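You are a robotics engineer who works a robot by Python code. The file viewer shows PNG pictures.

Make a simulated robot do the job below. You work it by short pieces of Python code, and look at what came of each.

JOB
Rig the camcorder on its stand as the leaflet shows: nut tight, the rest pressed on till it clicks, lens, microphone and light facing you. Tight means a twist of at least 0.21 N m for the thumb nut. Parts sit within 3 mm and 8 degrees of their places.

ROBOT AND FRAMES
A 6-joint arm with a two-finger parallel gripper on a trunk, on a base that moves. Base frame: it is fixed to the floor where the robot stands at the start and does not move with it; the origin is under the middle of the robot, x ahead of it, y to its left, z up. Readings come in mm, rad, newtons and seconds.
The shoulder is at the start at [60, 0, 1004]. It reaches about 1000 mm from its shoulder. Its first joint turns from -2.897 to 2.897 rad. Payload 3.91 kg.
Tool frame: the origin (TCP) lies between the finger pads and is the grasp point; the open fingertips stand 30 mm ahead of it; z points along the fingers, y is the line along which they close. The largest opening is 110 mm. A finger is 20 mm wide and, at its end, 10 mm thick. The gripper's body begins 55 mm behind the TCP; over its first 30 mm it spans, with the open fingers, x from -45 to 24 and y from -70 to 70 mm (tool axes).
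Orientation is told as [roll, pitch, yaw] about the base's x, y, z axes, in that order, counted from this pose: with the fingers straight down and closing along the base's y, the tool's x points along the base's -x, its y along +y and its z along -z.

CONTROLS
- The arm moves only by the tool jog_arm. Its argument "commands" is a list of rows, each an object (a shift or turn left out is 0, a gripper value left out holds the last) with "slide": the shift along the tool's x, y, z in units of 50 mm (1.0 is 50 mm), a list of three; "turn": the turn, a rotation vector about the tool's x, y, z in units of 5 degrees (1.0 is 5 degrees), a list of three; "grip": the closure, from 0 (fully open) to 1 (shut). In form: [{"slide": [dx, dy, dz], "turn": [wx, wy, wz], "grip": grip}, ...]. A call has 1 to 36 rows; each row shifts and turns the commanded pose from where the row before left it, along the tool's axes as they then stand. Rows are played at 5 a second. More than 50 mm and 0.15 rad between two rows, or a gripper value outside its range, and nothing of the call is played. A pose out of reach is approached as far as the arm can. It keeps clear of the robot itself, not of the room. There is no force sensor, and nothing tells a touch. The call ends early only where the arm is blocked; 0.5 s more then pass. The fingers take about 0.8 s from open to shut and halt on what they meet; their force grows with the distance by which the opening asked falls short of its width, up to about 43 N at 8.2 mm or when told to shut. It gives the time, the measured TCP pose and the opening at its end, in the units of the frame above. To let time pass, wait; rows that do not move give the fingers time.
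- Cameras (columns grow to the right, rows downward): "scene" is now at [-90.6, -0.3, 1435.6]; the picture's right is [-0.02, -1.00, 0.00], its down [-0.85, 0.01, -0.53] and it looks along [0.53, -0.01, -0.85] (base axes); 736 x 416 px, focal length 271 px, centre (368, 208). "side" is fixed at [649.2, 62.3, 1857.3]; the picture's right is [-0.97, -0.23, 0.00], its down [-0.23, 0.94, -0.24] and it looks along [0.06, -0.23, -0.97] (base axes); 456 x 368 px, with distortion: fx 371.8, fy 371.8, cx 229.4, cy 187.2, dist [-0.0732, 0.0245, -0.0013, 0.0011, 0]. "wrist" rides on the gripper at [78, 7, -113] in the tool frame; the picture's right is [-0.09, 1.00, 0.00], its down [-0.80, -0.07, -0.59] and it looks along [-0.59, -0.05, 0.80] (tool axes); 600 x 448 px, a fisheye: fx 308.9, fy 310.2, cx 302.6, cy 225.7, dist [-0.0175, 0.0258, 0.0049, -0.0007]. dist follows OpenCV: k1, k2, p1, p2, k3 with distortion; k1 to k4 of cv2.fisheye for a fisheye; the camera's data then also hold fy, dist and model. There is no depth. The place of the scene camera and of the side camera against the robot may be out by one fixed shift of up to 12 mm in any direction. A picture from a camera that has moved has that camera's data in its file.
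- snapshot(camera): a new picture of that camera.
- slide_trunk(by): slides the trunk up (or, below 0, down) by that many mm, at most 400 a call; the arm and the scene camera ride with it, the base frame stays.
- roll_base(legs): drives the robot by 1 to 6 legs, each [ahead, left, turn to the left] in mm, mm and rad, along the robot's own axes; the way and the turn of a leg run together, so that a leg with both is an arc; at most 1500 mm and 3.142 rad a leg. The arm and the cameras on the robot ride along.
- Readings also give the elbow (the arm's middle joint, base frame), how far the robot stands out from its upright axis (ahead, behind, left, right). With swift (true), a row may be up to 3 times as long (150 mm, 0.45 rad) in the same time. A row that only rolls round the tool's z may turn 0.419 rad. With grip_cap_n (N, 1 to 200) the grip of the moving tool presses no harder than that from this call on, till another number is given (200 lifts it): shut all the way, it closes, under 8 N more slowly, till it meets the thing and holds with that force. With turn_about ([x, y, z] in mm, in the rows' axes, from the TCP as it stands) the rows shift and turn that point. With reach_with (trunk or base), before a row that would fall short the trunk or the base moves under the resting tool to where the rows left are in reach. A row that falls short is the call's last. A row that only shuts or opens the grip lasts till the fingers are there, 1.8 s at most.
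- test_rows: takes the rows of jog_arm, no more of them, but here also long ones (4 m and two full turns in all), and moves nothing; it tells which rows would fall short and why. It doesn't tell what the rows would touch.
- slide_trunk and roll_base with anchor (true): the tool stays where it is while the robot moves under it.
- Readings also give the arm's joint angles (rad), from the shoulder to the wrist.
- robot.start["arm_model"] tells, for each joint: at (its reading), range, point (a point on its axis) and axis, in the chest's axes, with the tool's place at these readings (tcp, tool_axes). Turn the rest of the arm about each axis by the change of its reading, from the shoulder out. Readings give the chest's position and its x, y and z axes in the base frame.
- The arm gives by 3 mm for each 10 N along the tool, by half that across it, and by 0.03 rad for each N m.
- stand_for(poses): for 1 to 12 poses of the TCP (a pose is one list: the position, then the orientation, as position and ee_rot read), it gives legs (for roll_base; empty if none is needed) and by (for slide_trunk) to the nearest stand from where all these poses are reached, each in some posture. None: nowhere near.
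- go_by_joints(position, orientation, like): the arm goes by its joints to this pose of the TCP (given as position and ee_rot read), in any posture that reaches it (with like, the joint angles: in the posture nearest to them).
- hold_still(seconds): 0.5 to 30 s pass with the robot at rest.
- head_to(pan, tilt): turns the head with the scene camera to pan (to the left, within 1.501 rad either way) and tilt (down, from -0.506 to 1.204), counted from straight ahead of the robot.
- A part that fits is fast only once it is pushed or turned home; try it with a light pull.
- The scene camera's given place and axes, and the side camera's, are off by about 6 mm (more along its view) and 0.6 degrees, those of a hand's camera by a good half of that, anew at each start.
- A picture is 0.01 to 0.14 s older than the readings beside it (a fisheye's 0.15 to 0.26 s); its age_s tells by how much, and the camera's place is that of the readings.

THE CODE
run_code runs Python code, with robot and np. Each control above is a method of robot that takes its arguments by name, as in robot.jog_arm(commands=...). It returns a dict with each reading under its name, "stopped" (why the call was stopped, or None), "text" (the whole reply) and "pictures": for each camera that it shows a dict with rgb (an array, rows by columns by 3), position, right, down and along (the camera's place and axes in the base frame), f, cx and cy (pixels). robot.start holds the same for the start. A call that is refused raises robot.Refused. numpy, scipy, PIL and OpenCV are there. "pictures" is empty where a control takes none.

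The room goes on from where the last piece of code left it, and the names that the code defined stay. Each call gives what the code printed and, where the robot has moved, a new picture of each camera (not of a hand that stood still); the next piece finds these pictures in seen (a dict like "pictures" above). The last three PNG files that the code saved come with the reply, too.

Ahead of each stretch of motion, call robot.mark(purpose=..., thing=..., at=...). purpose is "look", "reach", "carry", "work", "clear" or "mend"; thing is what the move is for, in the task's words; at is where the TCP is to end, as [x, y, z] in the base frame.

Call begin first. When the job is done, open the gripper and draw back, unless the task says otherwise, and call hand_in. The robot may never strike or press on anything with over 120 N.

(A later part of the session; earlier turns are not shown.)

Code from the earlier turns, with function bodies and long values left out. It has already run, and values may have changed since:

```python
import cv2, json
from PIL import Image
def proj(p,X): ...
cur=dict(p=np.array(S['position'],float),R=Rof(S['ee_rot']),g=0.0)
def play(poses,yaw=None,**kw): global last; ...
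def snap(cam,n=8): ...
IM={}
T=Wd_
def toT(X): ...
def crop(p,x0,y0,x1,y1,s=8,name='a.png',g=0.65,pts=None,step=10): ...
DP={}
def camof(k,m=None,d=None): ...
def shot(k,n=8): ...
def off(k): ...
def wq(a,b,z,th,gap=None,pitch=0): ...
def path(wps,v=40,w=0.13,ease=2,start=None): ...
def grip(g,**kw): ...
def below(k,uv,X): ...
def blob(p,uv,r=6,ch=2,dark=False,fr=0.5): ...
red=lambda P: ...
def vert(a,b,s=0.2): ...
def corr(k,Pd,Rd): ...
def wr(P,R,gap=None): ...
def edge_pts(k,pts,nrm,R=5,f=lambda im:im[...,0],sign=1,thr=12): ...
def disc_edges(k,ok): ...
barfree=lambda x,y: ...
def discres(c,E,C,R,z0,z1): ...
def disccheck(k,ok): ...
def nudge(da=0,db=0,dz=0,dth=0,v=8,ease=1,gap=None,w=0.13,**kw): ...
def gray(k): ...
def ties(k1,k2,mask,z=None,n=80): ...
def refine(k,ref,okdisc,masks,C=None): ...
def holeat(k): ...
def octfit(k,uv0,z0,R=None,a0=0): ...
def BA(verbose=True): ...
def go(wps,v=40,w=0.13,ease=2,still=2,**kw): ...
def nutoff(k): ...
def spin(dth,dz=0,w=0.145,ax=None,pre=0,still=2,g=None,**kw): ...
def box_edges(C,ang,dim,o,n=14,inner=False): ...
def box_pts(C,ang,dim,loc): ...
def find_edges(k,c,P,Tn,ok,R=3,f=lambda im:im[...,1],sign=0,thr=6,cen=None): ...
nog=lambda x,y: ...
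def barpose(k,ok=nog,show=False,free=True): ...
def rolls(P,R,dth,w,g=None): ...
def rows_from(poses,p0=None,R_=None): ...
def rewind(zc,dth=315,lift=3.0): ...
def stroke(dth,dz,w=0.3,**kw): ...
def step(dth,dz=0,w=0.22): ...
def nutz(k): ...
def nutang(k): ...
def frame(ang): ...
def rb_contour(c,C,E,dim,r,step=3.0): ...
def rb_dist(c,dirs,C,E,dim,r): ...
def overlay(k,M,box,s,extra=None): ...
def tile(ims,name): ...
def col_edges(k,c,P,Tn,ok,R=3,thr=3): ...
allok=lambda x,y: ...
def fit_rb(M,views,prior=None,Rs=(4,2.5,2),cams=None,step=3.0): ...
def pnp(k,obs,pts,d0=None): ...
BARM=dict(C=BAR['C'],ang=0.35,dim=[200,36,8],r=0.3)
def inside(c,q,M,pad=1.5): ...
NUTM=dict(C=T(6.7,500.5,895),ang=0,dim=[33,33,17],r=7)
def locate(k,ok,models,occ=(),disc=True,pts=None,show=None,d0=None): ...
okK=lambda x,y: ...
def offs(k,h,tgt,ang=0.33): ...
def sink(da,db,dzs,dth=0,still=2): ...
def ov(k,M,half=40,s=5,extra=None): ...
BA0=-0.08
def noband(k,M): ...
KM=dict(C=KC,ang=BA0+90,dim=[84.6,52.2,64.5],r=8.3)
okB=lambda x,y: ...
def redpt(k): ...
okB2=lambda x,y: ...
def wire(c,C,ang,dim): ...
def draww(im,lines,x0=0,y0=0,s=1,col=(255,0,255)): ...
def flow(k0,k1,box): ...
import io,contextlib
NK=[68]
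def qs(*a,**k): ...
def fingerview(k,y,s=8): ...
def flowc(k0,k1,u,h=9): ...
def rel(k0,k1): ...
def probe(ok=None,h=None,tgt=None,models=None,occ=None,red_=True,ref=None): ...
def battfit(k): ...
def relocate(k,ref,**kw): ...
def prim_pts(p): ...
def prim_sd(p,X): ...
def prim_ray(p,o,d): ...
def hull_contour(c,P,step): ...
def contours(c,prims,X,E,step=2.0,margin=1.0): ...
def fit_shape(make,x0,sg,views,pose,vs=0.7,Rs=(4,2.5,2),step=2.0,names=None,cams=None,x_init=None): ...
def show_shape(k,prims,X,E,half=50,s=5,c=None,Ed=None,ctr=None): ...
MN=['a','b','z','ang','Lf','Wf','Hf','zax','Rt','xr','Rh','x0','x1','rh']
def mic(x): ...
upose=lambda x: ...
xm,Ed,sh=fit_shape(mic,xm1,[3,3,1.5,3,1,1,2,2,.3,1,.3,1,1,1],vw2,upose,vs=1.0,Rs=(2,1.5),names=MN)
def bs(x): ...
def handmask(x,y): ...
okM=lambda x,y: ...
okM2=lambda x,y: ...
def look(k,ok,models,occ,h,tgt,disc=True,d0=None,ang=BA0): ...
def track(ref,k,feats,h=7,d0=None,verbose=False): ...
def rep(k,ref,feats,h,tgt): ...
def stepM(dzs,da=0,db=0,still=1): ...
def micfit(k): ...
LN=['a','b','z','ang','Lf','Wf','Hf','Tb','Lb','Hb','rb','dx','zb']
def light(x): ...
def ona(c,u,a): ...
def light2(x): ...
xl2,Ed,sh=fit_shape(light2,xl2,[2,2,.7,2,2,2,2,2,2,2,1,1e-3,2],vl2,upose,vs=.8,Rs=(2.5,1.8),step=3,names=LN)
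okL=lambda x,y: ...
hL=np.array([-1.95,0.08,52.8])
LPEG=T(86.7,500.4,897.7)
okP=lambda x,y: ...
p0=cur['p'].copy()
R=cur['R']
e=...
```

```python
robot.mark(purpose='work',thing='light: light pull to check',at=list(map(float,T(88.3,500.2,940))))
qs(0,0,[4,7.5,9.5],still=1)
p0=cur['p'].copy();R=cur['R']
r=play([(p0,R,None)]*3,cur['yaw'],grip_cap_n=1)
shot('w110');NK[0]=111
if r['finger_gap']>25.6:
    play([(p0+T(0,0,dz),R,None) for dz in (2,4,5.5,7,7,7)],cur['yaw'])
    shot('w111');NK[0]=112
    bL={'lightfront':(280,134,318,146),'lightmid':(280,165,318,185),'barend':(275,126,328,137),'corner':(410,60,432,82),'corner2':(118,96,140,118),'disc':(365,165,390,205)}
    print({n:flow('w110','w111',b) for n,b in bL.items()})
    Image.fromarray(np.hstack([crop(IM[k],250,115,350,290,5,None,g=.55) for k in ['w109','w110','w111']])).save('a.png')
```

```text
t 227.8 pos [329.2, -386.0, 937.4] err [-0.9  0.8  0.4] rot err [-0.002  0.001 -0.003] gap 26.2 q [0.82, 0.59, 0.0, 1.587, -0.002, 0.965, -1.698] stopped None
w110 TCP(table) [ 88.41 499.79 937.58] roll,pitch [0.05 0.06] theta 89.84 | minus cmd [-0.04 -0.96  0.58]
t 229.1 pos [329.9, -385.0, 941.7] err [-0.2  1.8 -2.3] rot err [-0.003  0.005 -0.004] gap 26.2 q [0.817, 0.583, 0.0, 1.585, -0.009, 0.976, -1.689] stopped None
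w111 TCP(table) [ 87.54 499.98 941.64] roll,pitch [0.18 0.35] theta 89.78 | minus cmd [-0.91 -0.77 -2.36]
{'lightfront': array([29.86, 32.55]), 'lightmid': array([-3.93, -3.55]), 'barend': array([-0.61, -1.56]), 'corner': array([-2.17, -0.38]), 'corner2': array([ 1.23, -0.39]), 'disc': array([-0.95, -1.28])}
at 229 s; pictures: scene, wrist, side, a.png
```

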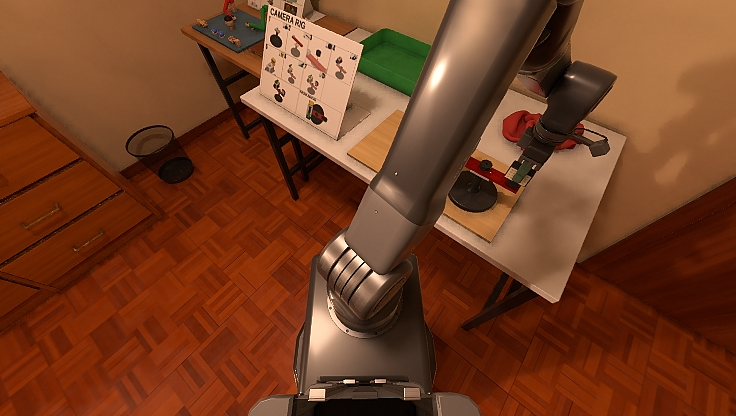

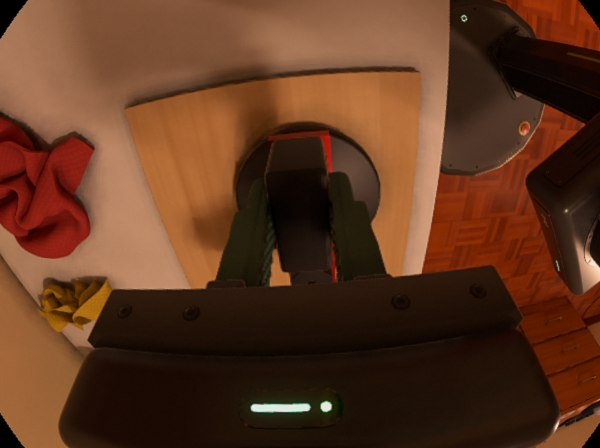

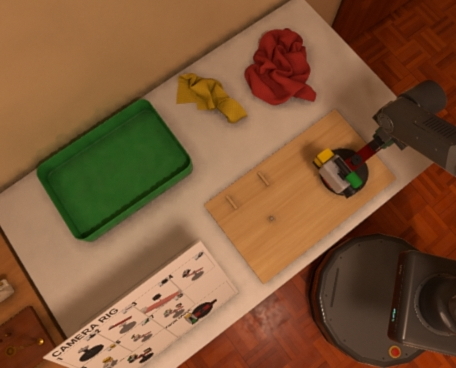

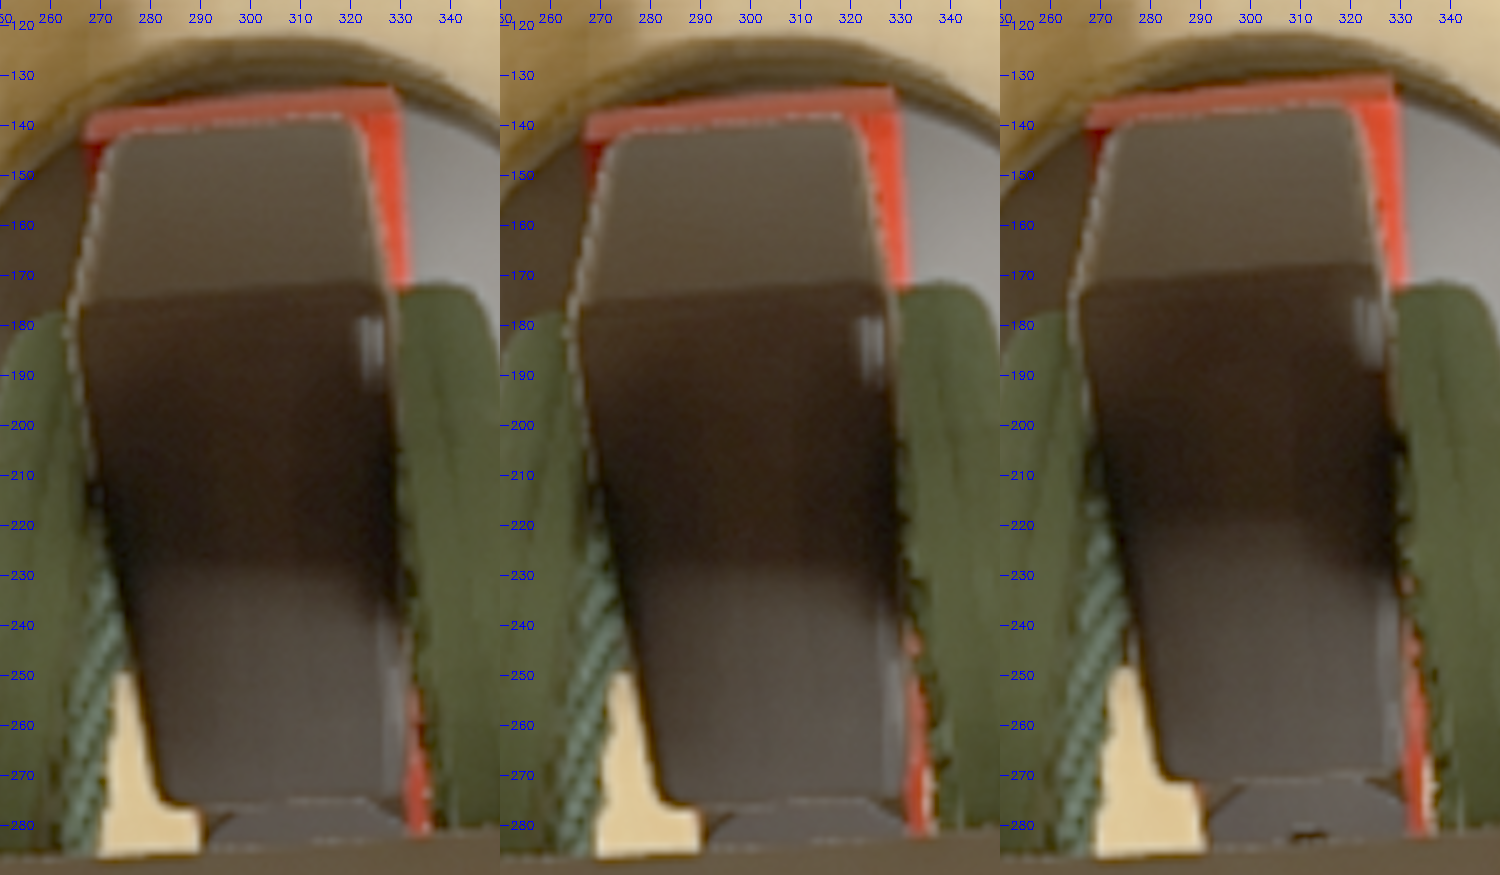

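```python
robot.mark(purpose='clear',thing='light',at=list(map(float,T(0,350,1035))))
p0=cur['p'].copy();R=cur['R']
wps=[wq(88,500,992,90),wq(60,440,1030,90),wq(0,350,1035,90)]
ps,y=path(wps,v=36)
rows=[(p0,R,0.0)]*2+[(q,Q,0.0) for q,Q,_ in ps]
rows+= [rows[-1]]*2
t=robot.test_rows(commands=rows_from(rows))['text'];print(t)
if 'every row' in t:
    play(rows,y,grip_cap_n=200)
    shot('w112');NK[0]=113
    crop(IM['w112'],0,0,300,300,4,'a.png',g=.6)
```

```text
every row is in reach
t 233.5 pos [268.8, -221.0, 1035.3] err [-0.2  2.1 -1.7] rot err [ 0.     0.006 -0.004] gap 109.3 q [0.593, 0.098, 0.0, 1.909, -0.002, 1.138, -1.473] stopped None
w112 TCP(table) [  -0.54  348.62 1034.65] roll,pitch [0.23 0.14] theta 89.87 | minus cmd [-1.54 -0.88 -2.35]
at 233 s; pictures: scene, wrist, side, a.png
```

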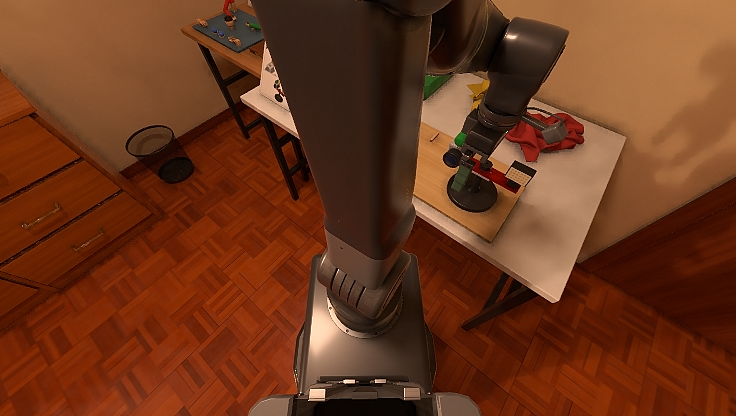

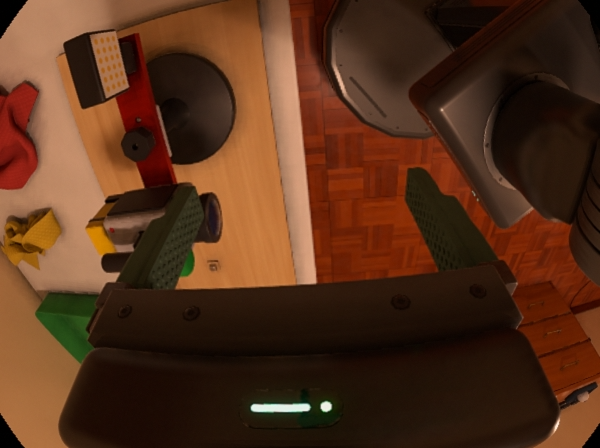

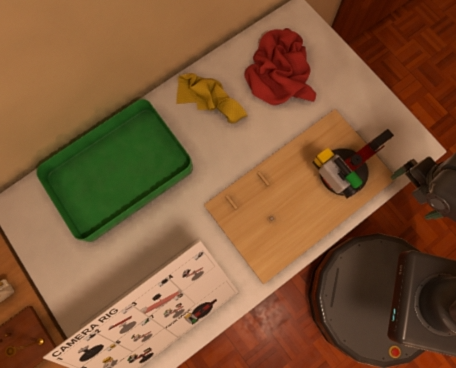

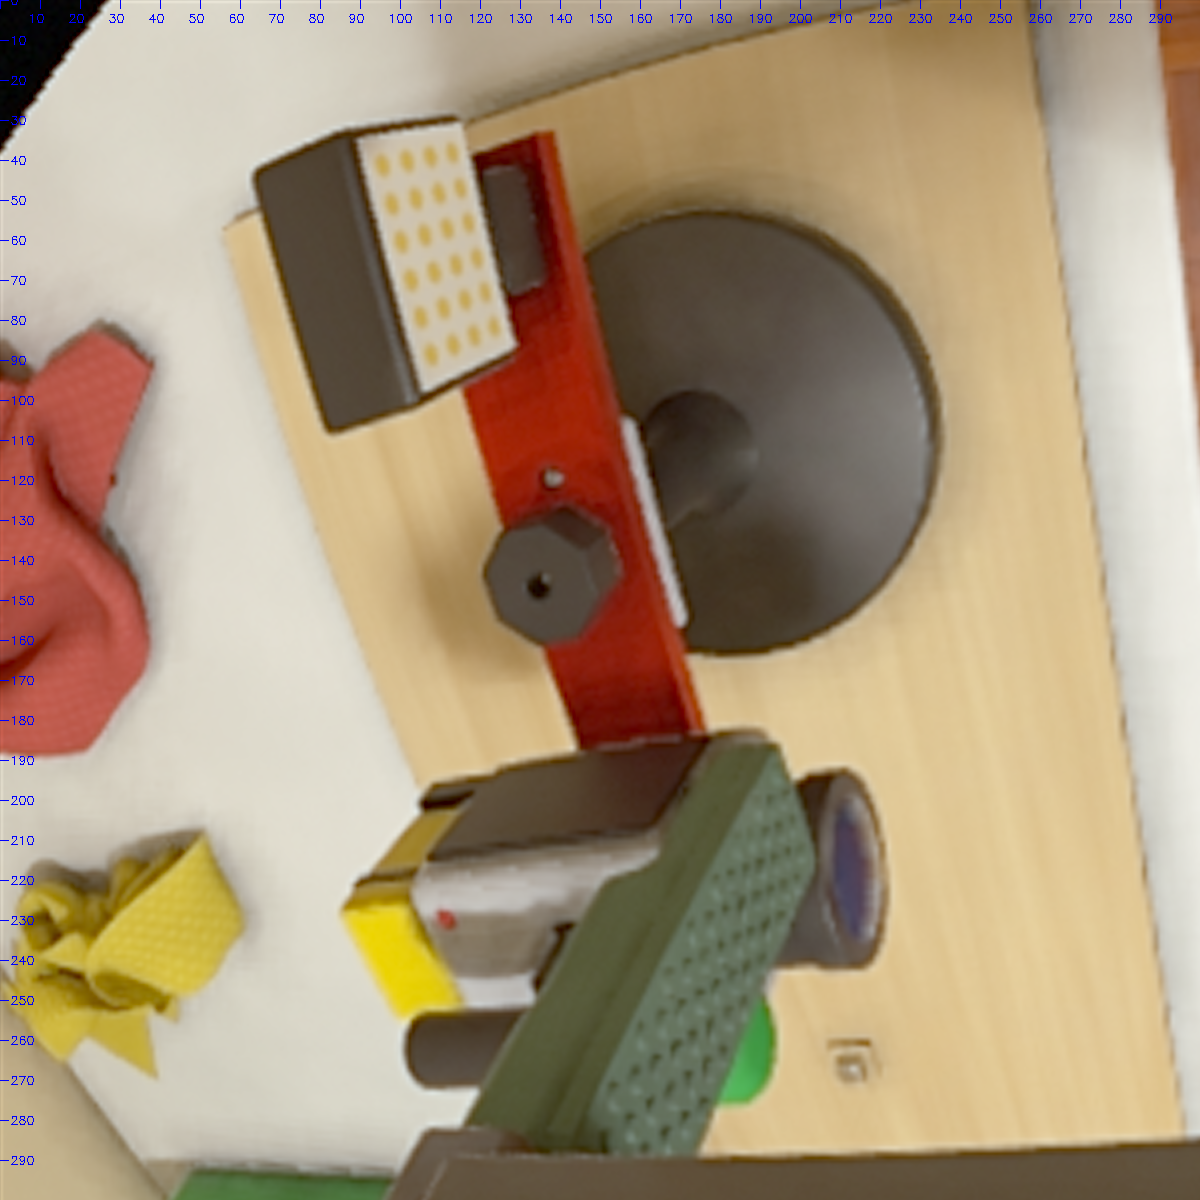

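```python
def fing(x,y): return (y>178 and x>176-(y-183)*.62 and x<207-max(0,y-215)*.4) or y>279
okF=lambda x,y:not fing(x,y) and not(x<132 and y<112 and x>55) and y<180
c=locate('w112',okF,[BARM],[NUTM],disc=True);c=locate('w112',okF,[BARM],[NUTM],disc=True,d0=DP['w112'])
xk=xm.copy();xk[:3]=[-69.7,488.2,949.8]
xk,EdM,_=fit_shape(mic,xk,np.r_[2,2,3,1,np.full(10,1e-3)],{'w112':lambda x,y:not fing(x,y)},upose,vs=1e-3,Rs=(3,2,1.5),step=1.2,names=MN[:4])
xq=xl2.copy();xq[:4]=[86.7,500.4,884,-90]
xq,EdL,_=fit_shape(light2,xq,np.r_[2,2,3,2,np.full(9,1e-3)],{'w112':lambda x,y:x<112 or x>126},upose,vs=1e-3,Rs=(3,2,1.5),names=LN[:4])
bat=lambda x:[dict(k='box',C=np.array([0,0,23.3]),dim=[38.1,26.7,46.6],r=4.3)]
xb,EdB,_=fit_shape(bat,[-69.6,557.6,896,0],[2,2,3,2],{'w112':lambda x,y:x<104 and y>224 and y<250},upose,vs=1e-3,Rs=(3,2,1.5),step=1.2,names=['a','b','z','ang'])
box=(50,20,250,290);s=4.5
im=crop(IM['w112'],*box,s,None,g=.6)
for prims,x in [(mic(xm),[-69.7,488.2,949.8,-90]),(light2(xl2),[86.7,500.4,884,-90]),(bat(0),[-69.6,557.6,896,0])]:
    X,E=upose(x)
    for p in prims:
        q=proj(c,hull_contour(c,X+prim_pts(p)@E,1.5)[0]);draww(im,[np.r_[q,q[:1]]],box[0],box[1],s)
for M in (KM,NUTM,BARM):
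    q=proj(c,rb_contour(c,M['C'],frame(M['ang']),M['dim'],M['r'],2)[0]);draww(im,[np.r_[q,q[:1]]],box[0],box[1],s,(0,200,255))
Image.fromarray(np.rot90(im,3)).save('a.png')
sd=snap('side',6);crop(sd,290,105,410,215,8,'b.png',g=.7)
Image.fromarray(np.hstack([cv2.resize(np.clip(p['rgb'],0,255).astype(np.uint8),None,fx=1.8,fy=1.8,interpolation=cv2.INTER_CUBIC) for p in (IM['sd0'],sd)])).save('c.png')
```

```text
w112 n [47] 38 mad 0.14 d [ 1.71 -0.45  0.6 ] [-0.06  0.1  -0.03] TCP [   1.17  348.17 1035.25] rp [0.28 0.24] theta 89.83
w112 n [47] 37 mad 0.14 d [ 1.67 -0.44  0.61] [-0.06  0.11 -0.05] TCP [   1.13  348.18 1035.26] rp [0.28 0.25] theta 89.81
a -69.62±0.28, b 488.70±0.25, z 949.03±0.29, ang -90.27±0.16 | mad px 0.08
{'w112': ([0.0, 0.0, 0.0], [17, 53, 25])}
a 86.09±0.06, b 497.80±0.25, z 889.25±0.32, ang -89.57±0.25 | mad px 0.24
{'w112': ([0.0, 0.0, 0.0], [22, 76])}
a -69.30±0.92, b 557.55±1.54, z 895.36±1.40, ang 0.75±0.96 | mad px 0.03
{'w112': ([0.0, 0.0, 0.0], [23])}
at 233 s; pictures: a.png, b.png, c.png
```

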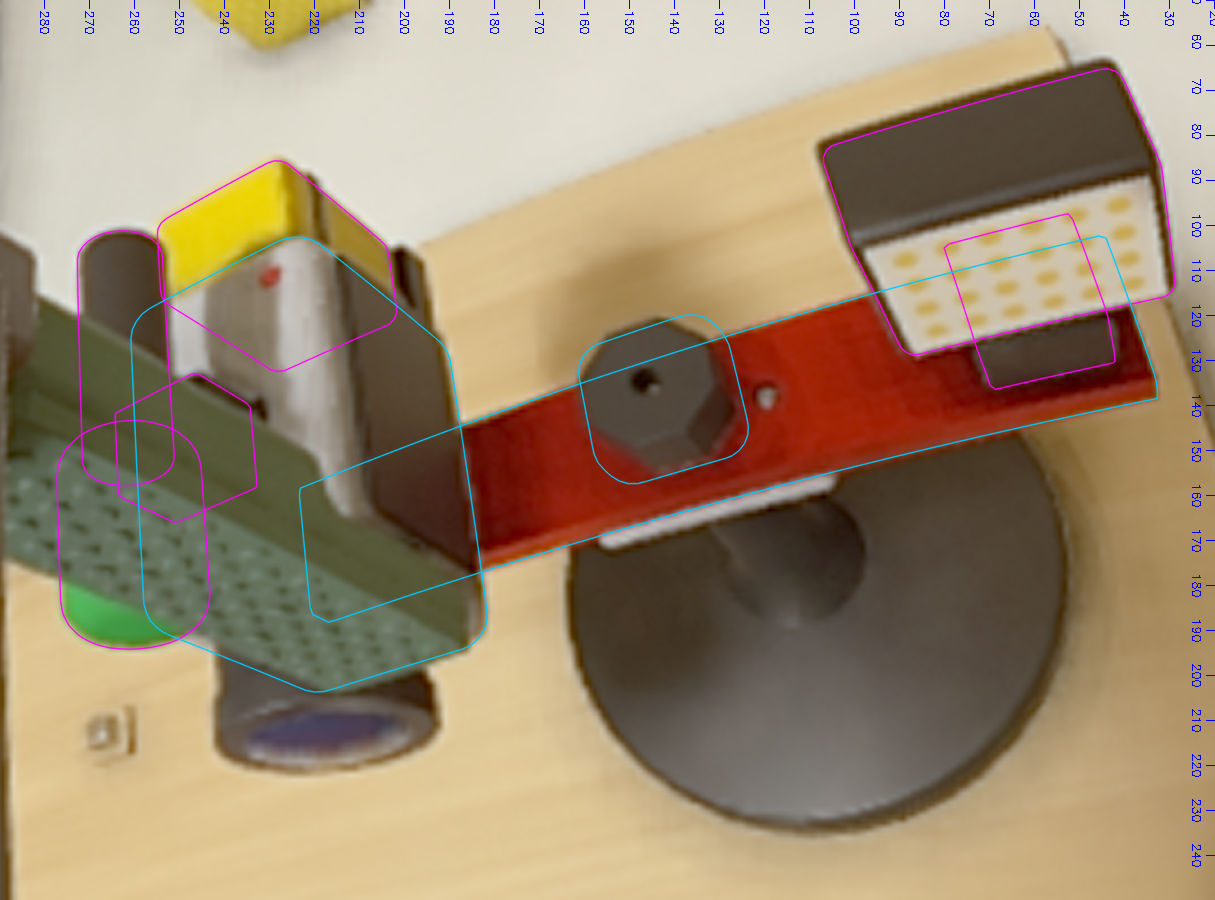

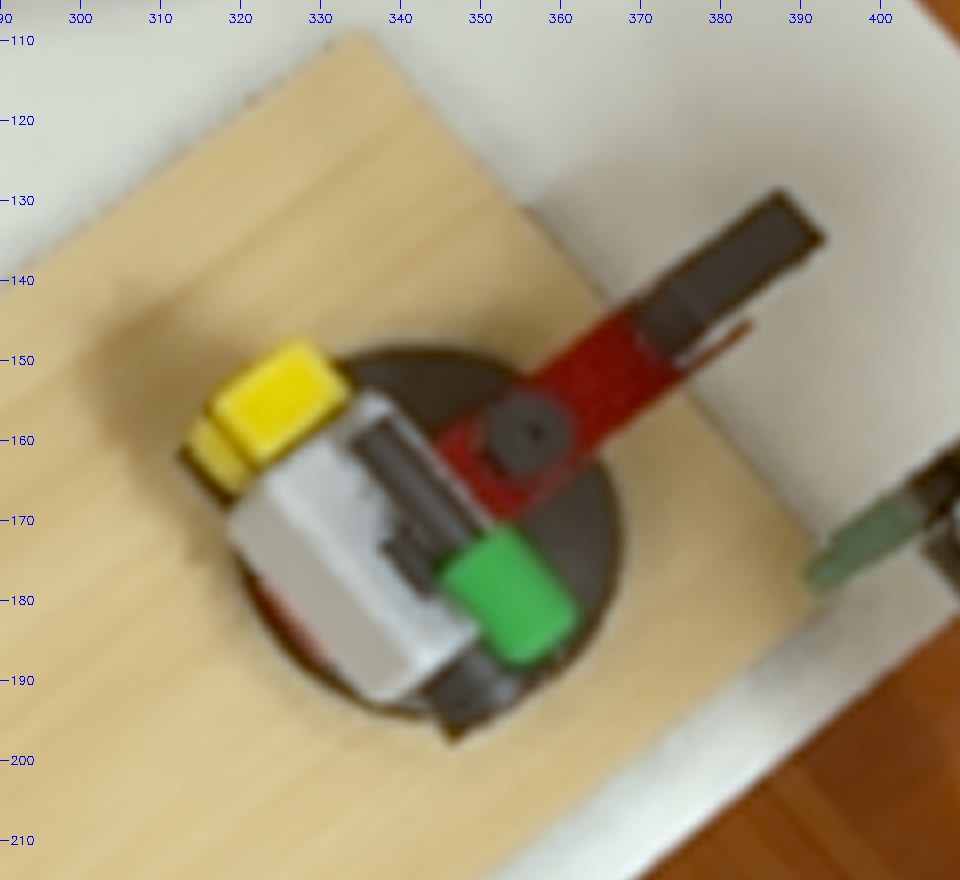

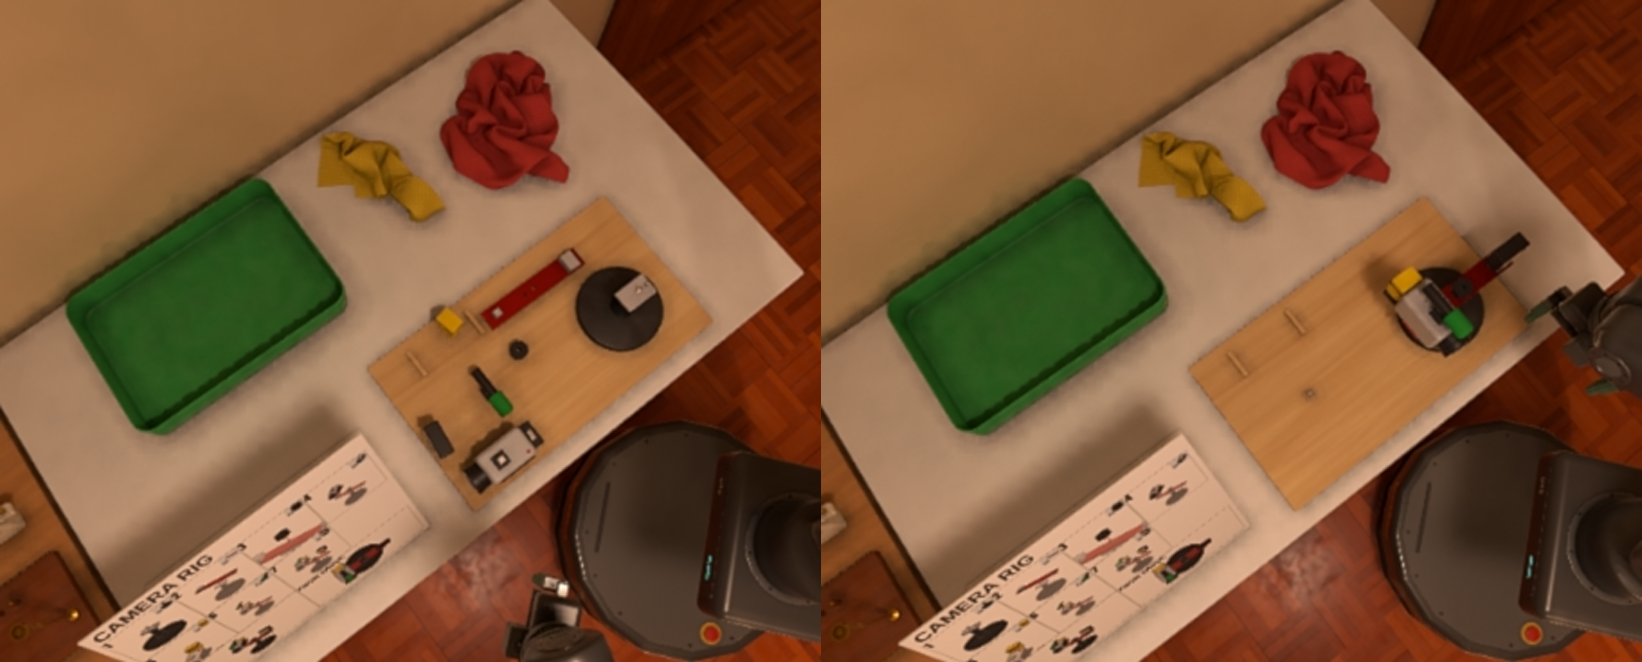

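```python
fL=[((421,70),775),((127,107),775),((200,87),775),((330,70),775),((419,130),775),((412,220),775),((160,200),775),((380,190),783),((368,160),783),((238,190),783),((348,138),783),((329,134),882),((269,139),882),((452,60),765),((446,200),765),((90,150),785),((110,285),780)]
for k in ['w110','w111']:
    DP[k]=DP['w109'].copy()+np.r_[0,0,0,0,0,0]
    c,rms=track('w109',k,fL,h=6);print(k,'TCP',toT(c['TP']).round(2),'rms',rms.round(3))
print('w109 TCP',toT(camof('w109')['TP']).round(2))
okE=lambda x,y:(y<150 and 276<x<318) or (y>262 and y<279 and 284<x<326) or (148<y<170)
for k in ['w109','w110','w111']:
    xq=xl2.copy();xq[:4]=[86.9,499.9,884.3,-90]
    with contextlib.redirect_stdout(io.StringIO()):
        xq,E_,_=fit_shape(light2,xq,np.r_[2,2,3,1,np.full(9,1e-3)],{k:okE},upose,vs=1e-3,Rs=(3,2,1.5),step=1.5,names=LN[:4])
    print(k,'light',xq[:4].round(2),[len(e) for e in E_[k]])
xq=xl2.copy();xq[:4]=[86.7,500.4,884,-90];xq[4]=26.3;xq[7]=26;xq[10]=2
S=np.full(13,1e-3);S[[0,2,3,7,8,9,10]]=[1,3,1,1,1,1,1];S[1]=.3
xq,EdL,_=fit_shape(light2,xq,S,{'w112':allok},upose,vs=1e-3,Rs=(2.5,1.5),step=1.2,names=LN)
Image.fromarray(np.rot90(show_shape('w112',light2(xq),*upose(xq),half=48,s=10,Ed=EdL['w112'],ctr=np.array([0,0,30.])),3)).save('a.png')
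```

```text
w110 TCP [ 89.09 499.86 937.22] rms 0.027
w111 TCP [ 88.86 500.02 940.75] rms 0.052
w109 TCP [ 89.04 499.81 937.17]
w109 light [ 87.1  500.58 884.59 -90.01] [0, 67]
w110 light [ 87.12 500.63 884.62 -90.08] [0, 68]
w111 light [ 87.3  500.75 885.1  -90.51] [0, 74]
a 86.32±0.04, b 500.06±0.28, z 885.12±0.51, ang -89.70±0.17, Lf 26.30±0.00, Wf 26.48±0.00, Hf 18.50±0.00, Tb 25.83±0.37, Lb 55.11±0.16, Hb 42.80±0.32, rb 3.52±0.35, dx 0.00±0.00, zb 18.48±0.00 | mad px 0.07
{'w112': ([0.0, 0.0, 0.0], [37, 142])}
at 233 s; pictures: a.png
```

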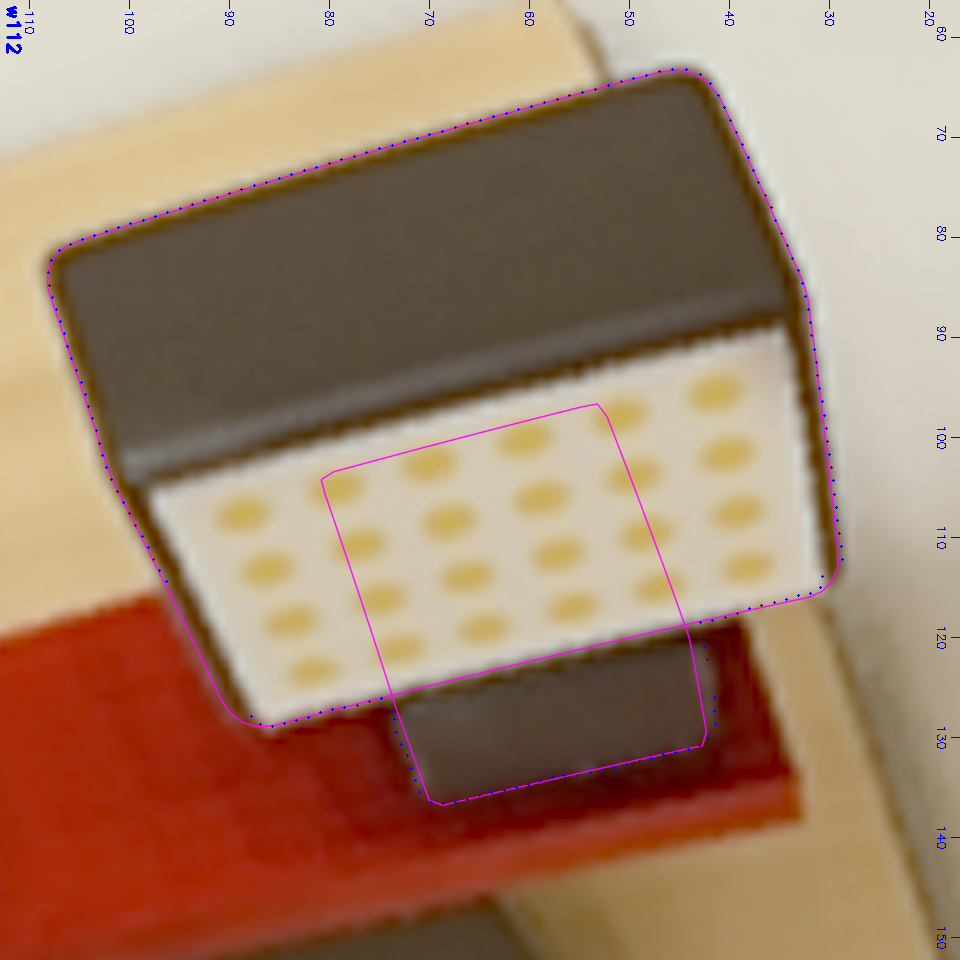

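```python
fL2=[((421,70),775),((127,107),775),((419,110),775),((417,160),775),((412,220),775),((407,258),775),((141,150),775),((160,200),775),((185,258),775),((380,71),775),((160,96),775),
     ((380,190),783),((372,168),783),((360,148),783),((329,134),882),((269,139),882),((300,131),880),((331,160),884),((452,30),765),((449,110),765),((446,200),765),((440,250),765),((90,150),785),((60,150),795),((40,200),795),((70,240),780),((105,290),780),((60,300),780),
     ((470,215),0),((500,200),0),((460,245),0),((495,240),0),((510,180),0),((560,40),0),((555,320),0)]
crop(IM['w110'],0,0,600,340,2.5,'a.png',pts=np.array([u for u,z in fL2]))
c0=camof('w110');keep=DP['w111'].copy()
c,rms=track('w110','w111',fL2,h=6,verbose=True);print('hand moved',toT(c['TP']-c0['TP']).round(2),rms)
# differential shift of the light's own edges
def edge_shift(X,Tn):
    out=[]
    e0=col_edges('w110',c0,X,Tn,allok,2.5);return e0
X,E=upose([87.12,500.63,884.62,-90.08])
def ledges(k,cam):
    res={}
    for nm,P in {'far top':np.array([[0+t,-27.5+.9,59.87-.9] for t in np.linspace(-7,7,15)]),'near bottom':np.array([[t,27.5-.2,18.48+2] for t in np.linspace(-7,7,15)])}.items():
        Pw=X+P@E;Tn=np.tile(E[0],(len(Pw),1));e=col_edges(k,cam,Pw,Tn,allok,2.5);q=proj(cam,Pw)
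        res[nm]=(np.median(e[:,1]-np.interp(e[:,0],np.sort(q[:,0]),q[np.argsort(q[:,0]),1])).round(2),len(e),'px per mm up',(proj(cam,Pw+[0,0,1])-q)[:,1].mean().round(2))
    return res
print(ledges('w110',c0));print(ledges('w111',c))
```

```text
[ 2.5  2.   1.5  1.   0.8  1.3  0.6  0.7  0.3  2.6  1.9  4.6  3.3  3.6 13.1  9.5  8.   5.   4.   2.5  4.3  4.7  3.2  0.9  0.6  1.1  2.6  3.   1.6  2.5  2.
  1.1  0.7  1.6 11.1]
hand moved [-0.2   0.08  3.55] 0.04332049890634374
{'far top': (np.float64(-0.1), 13, 'px per mm up', np.float64(1.47)), 'near bottom': (np.float64(0.1), 15, 'px per mm up', np.float64(0.71))}
{'far top': (np.float64(0.2), 13, 'px per mm up', np.float64(1.42)), 'near bottom': (np.float64(0.0), 15, 'px per mm up', np.float64(0.67))}
at 233 s; pictures: a.png
```

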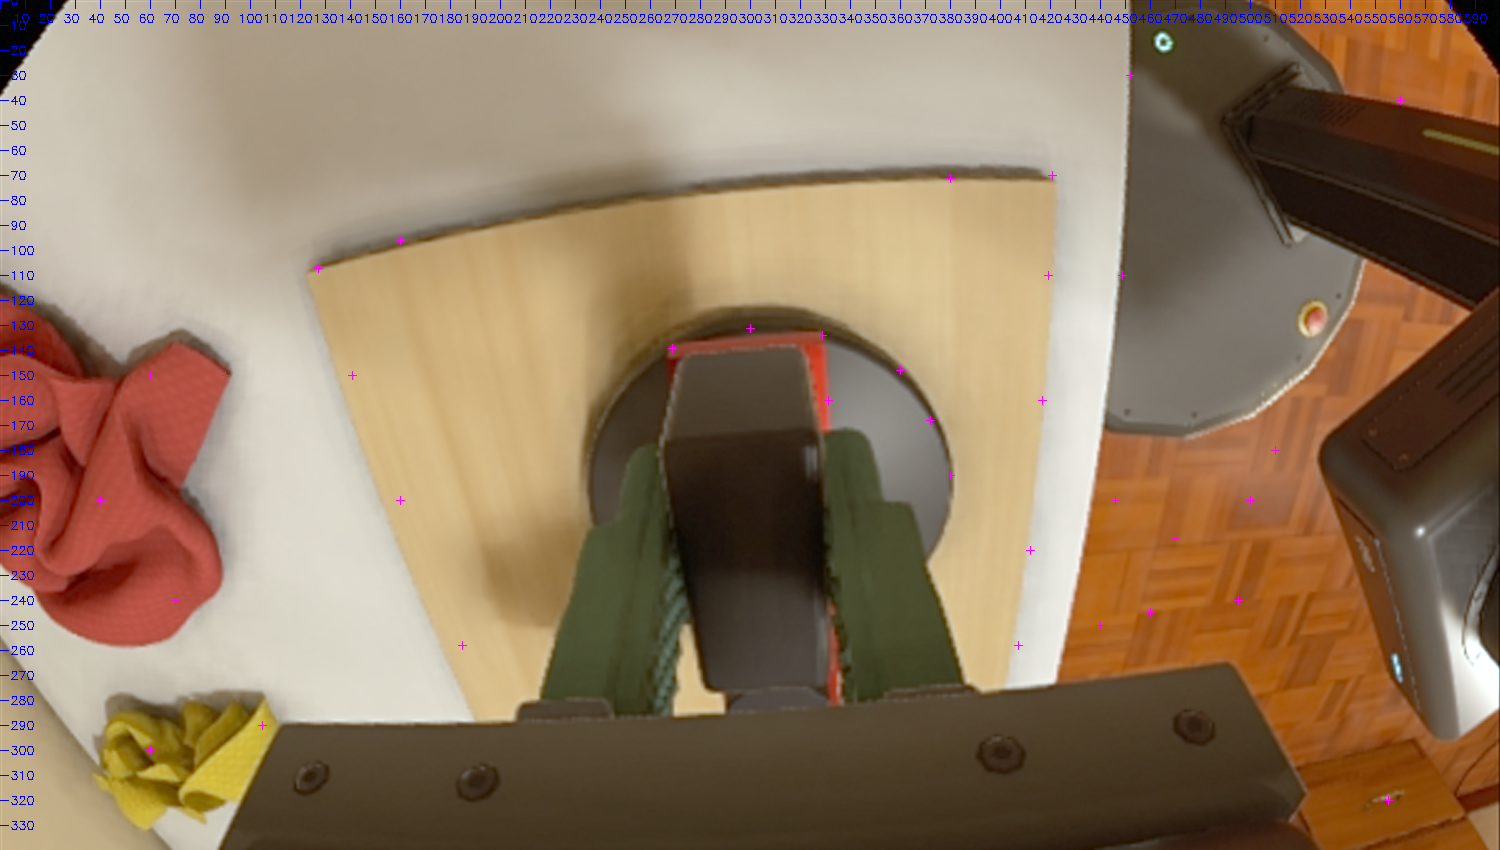

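Request:
hand_in()

```text
Handed in.
```

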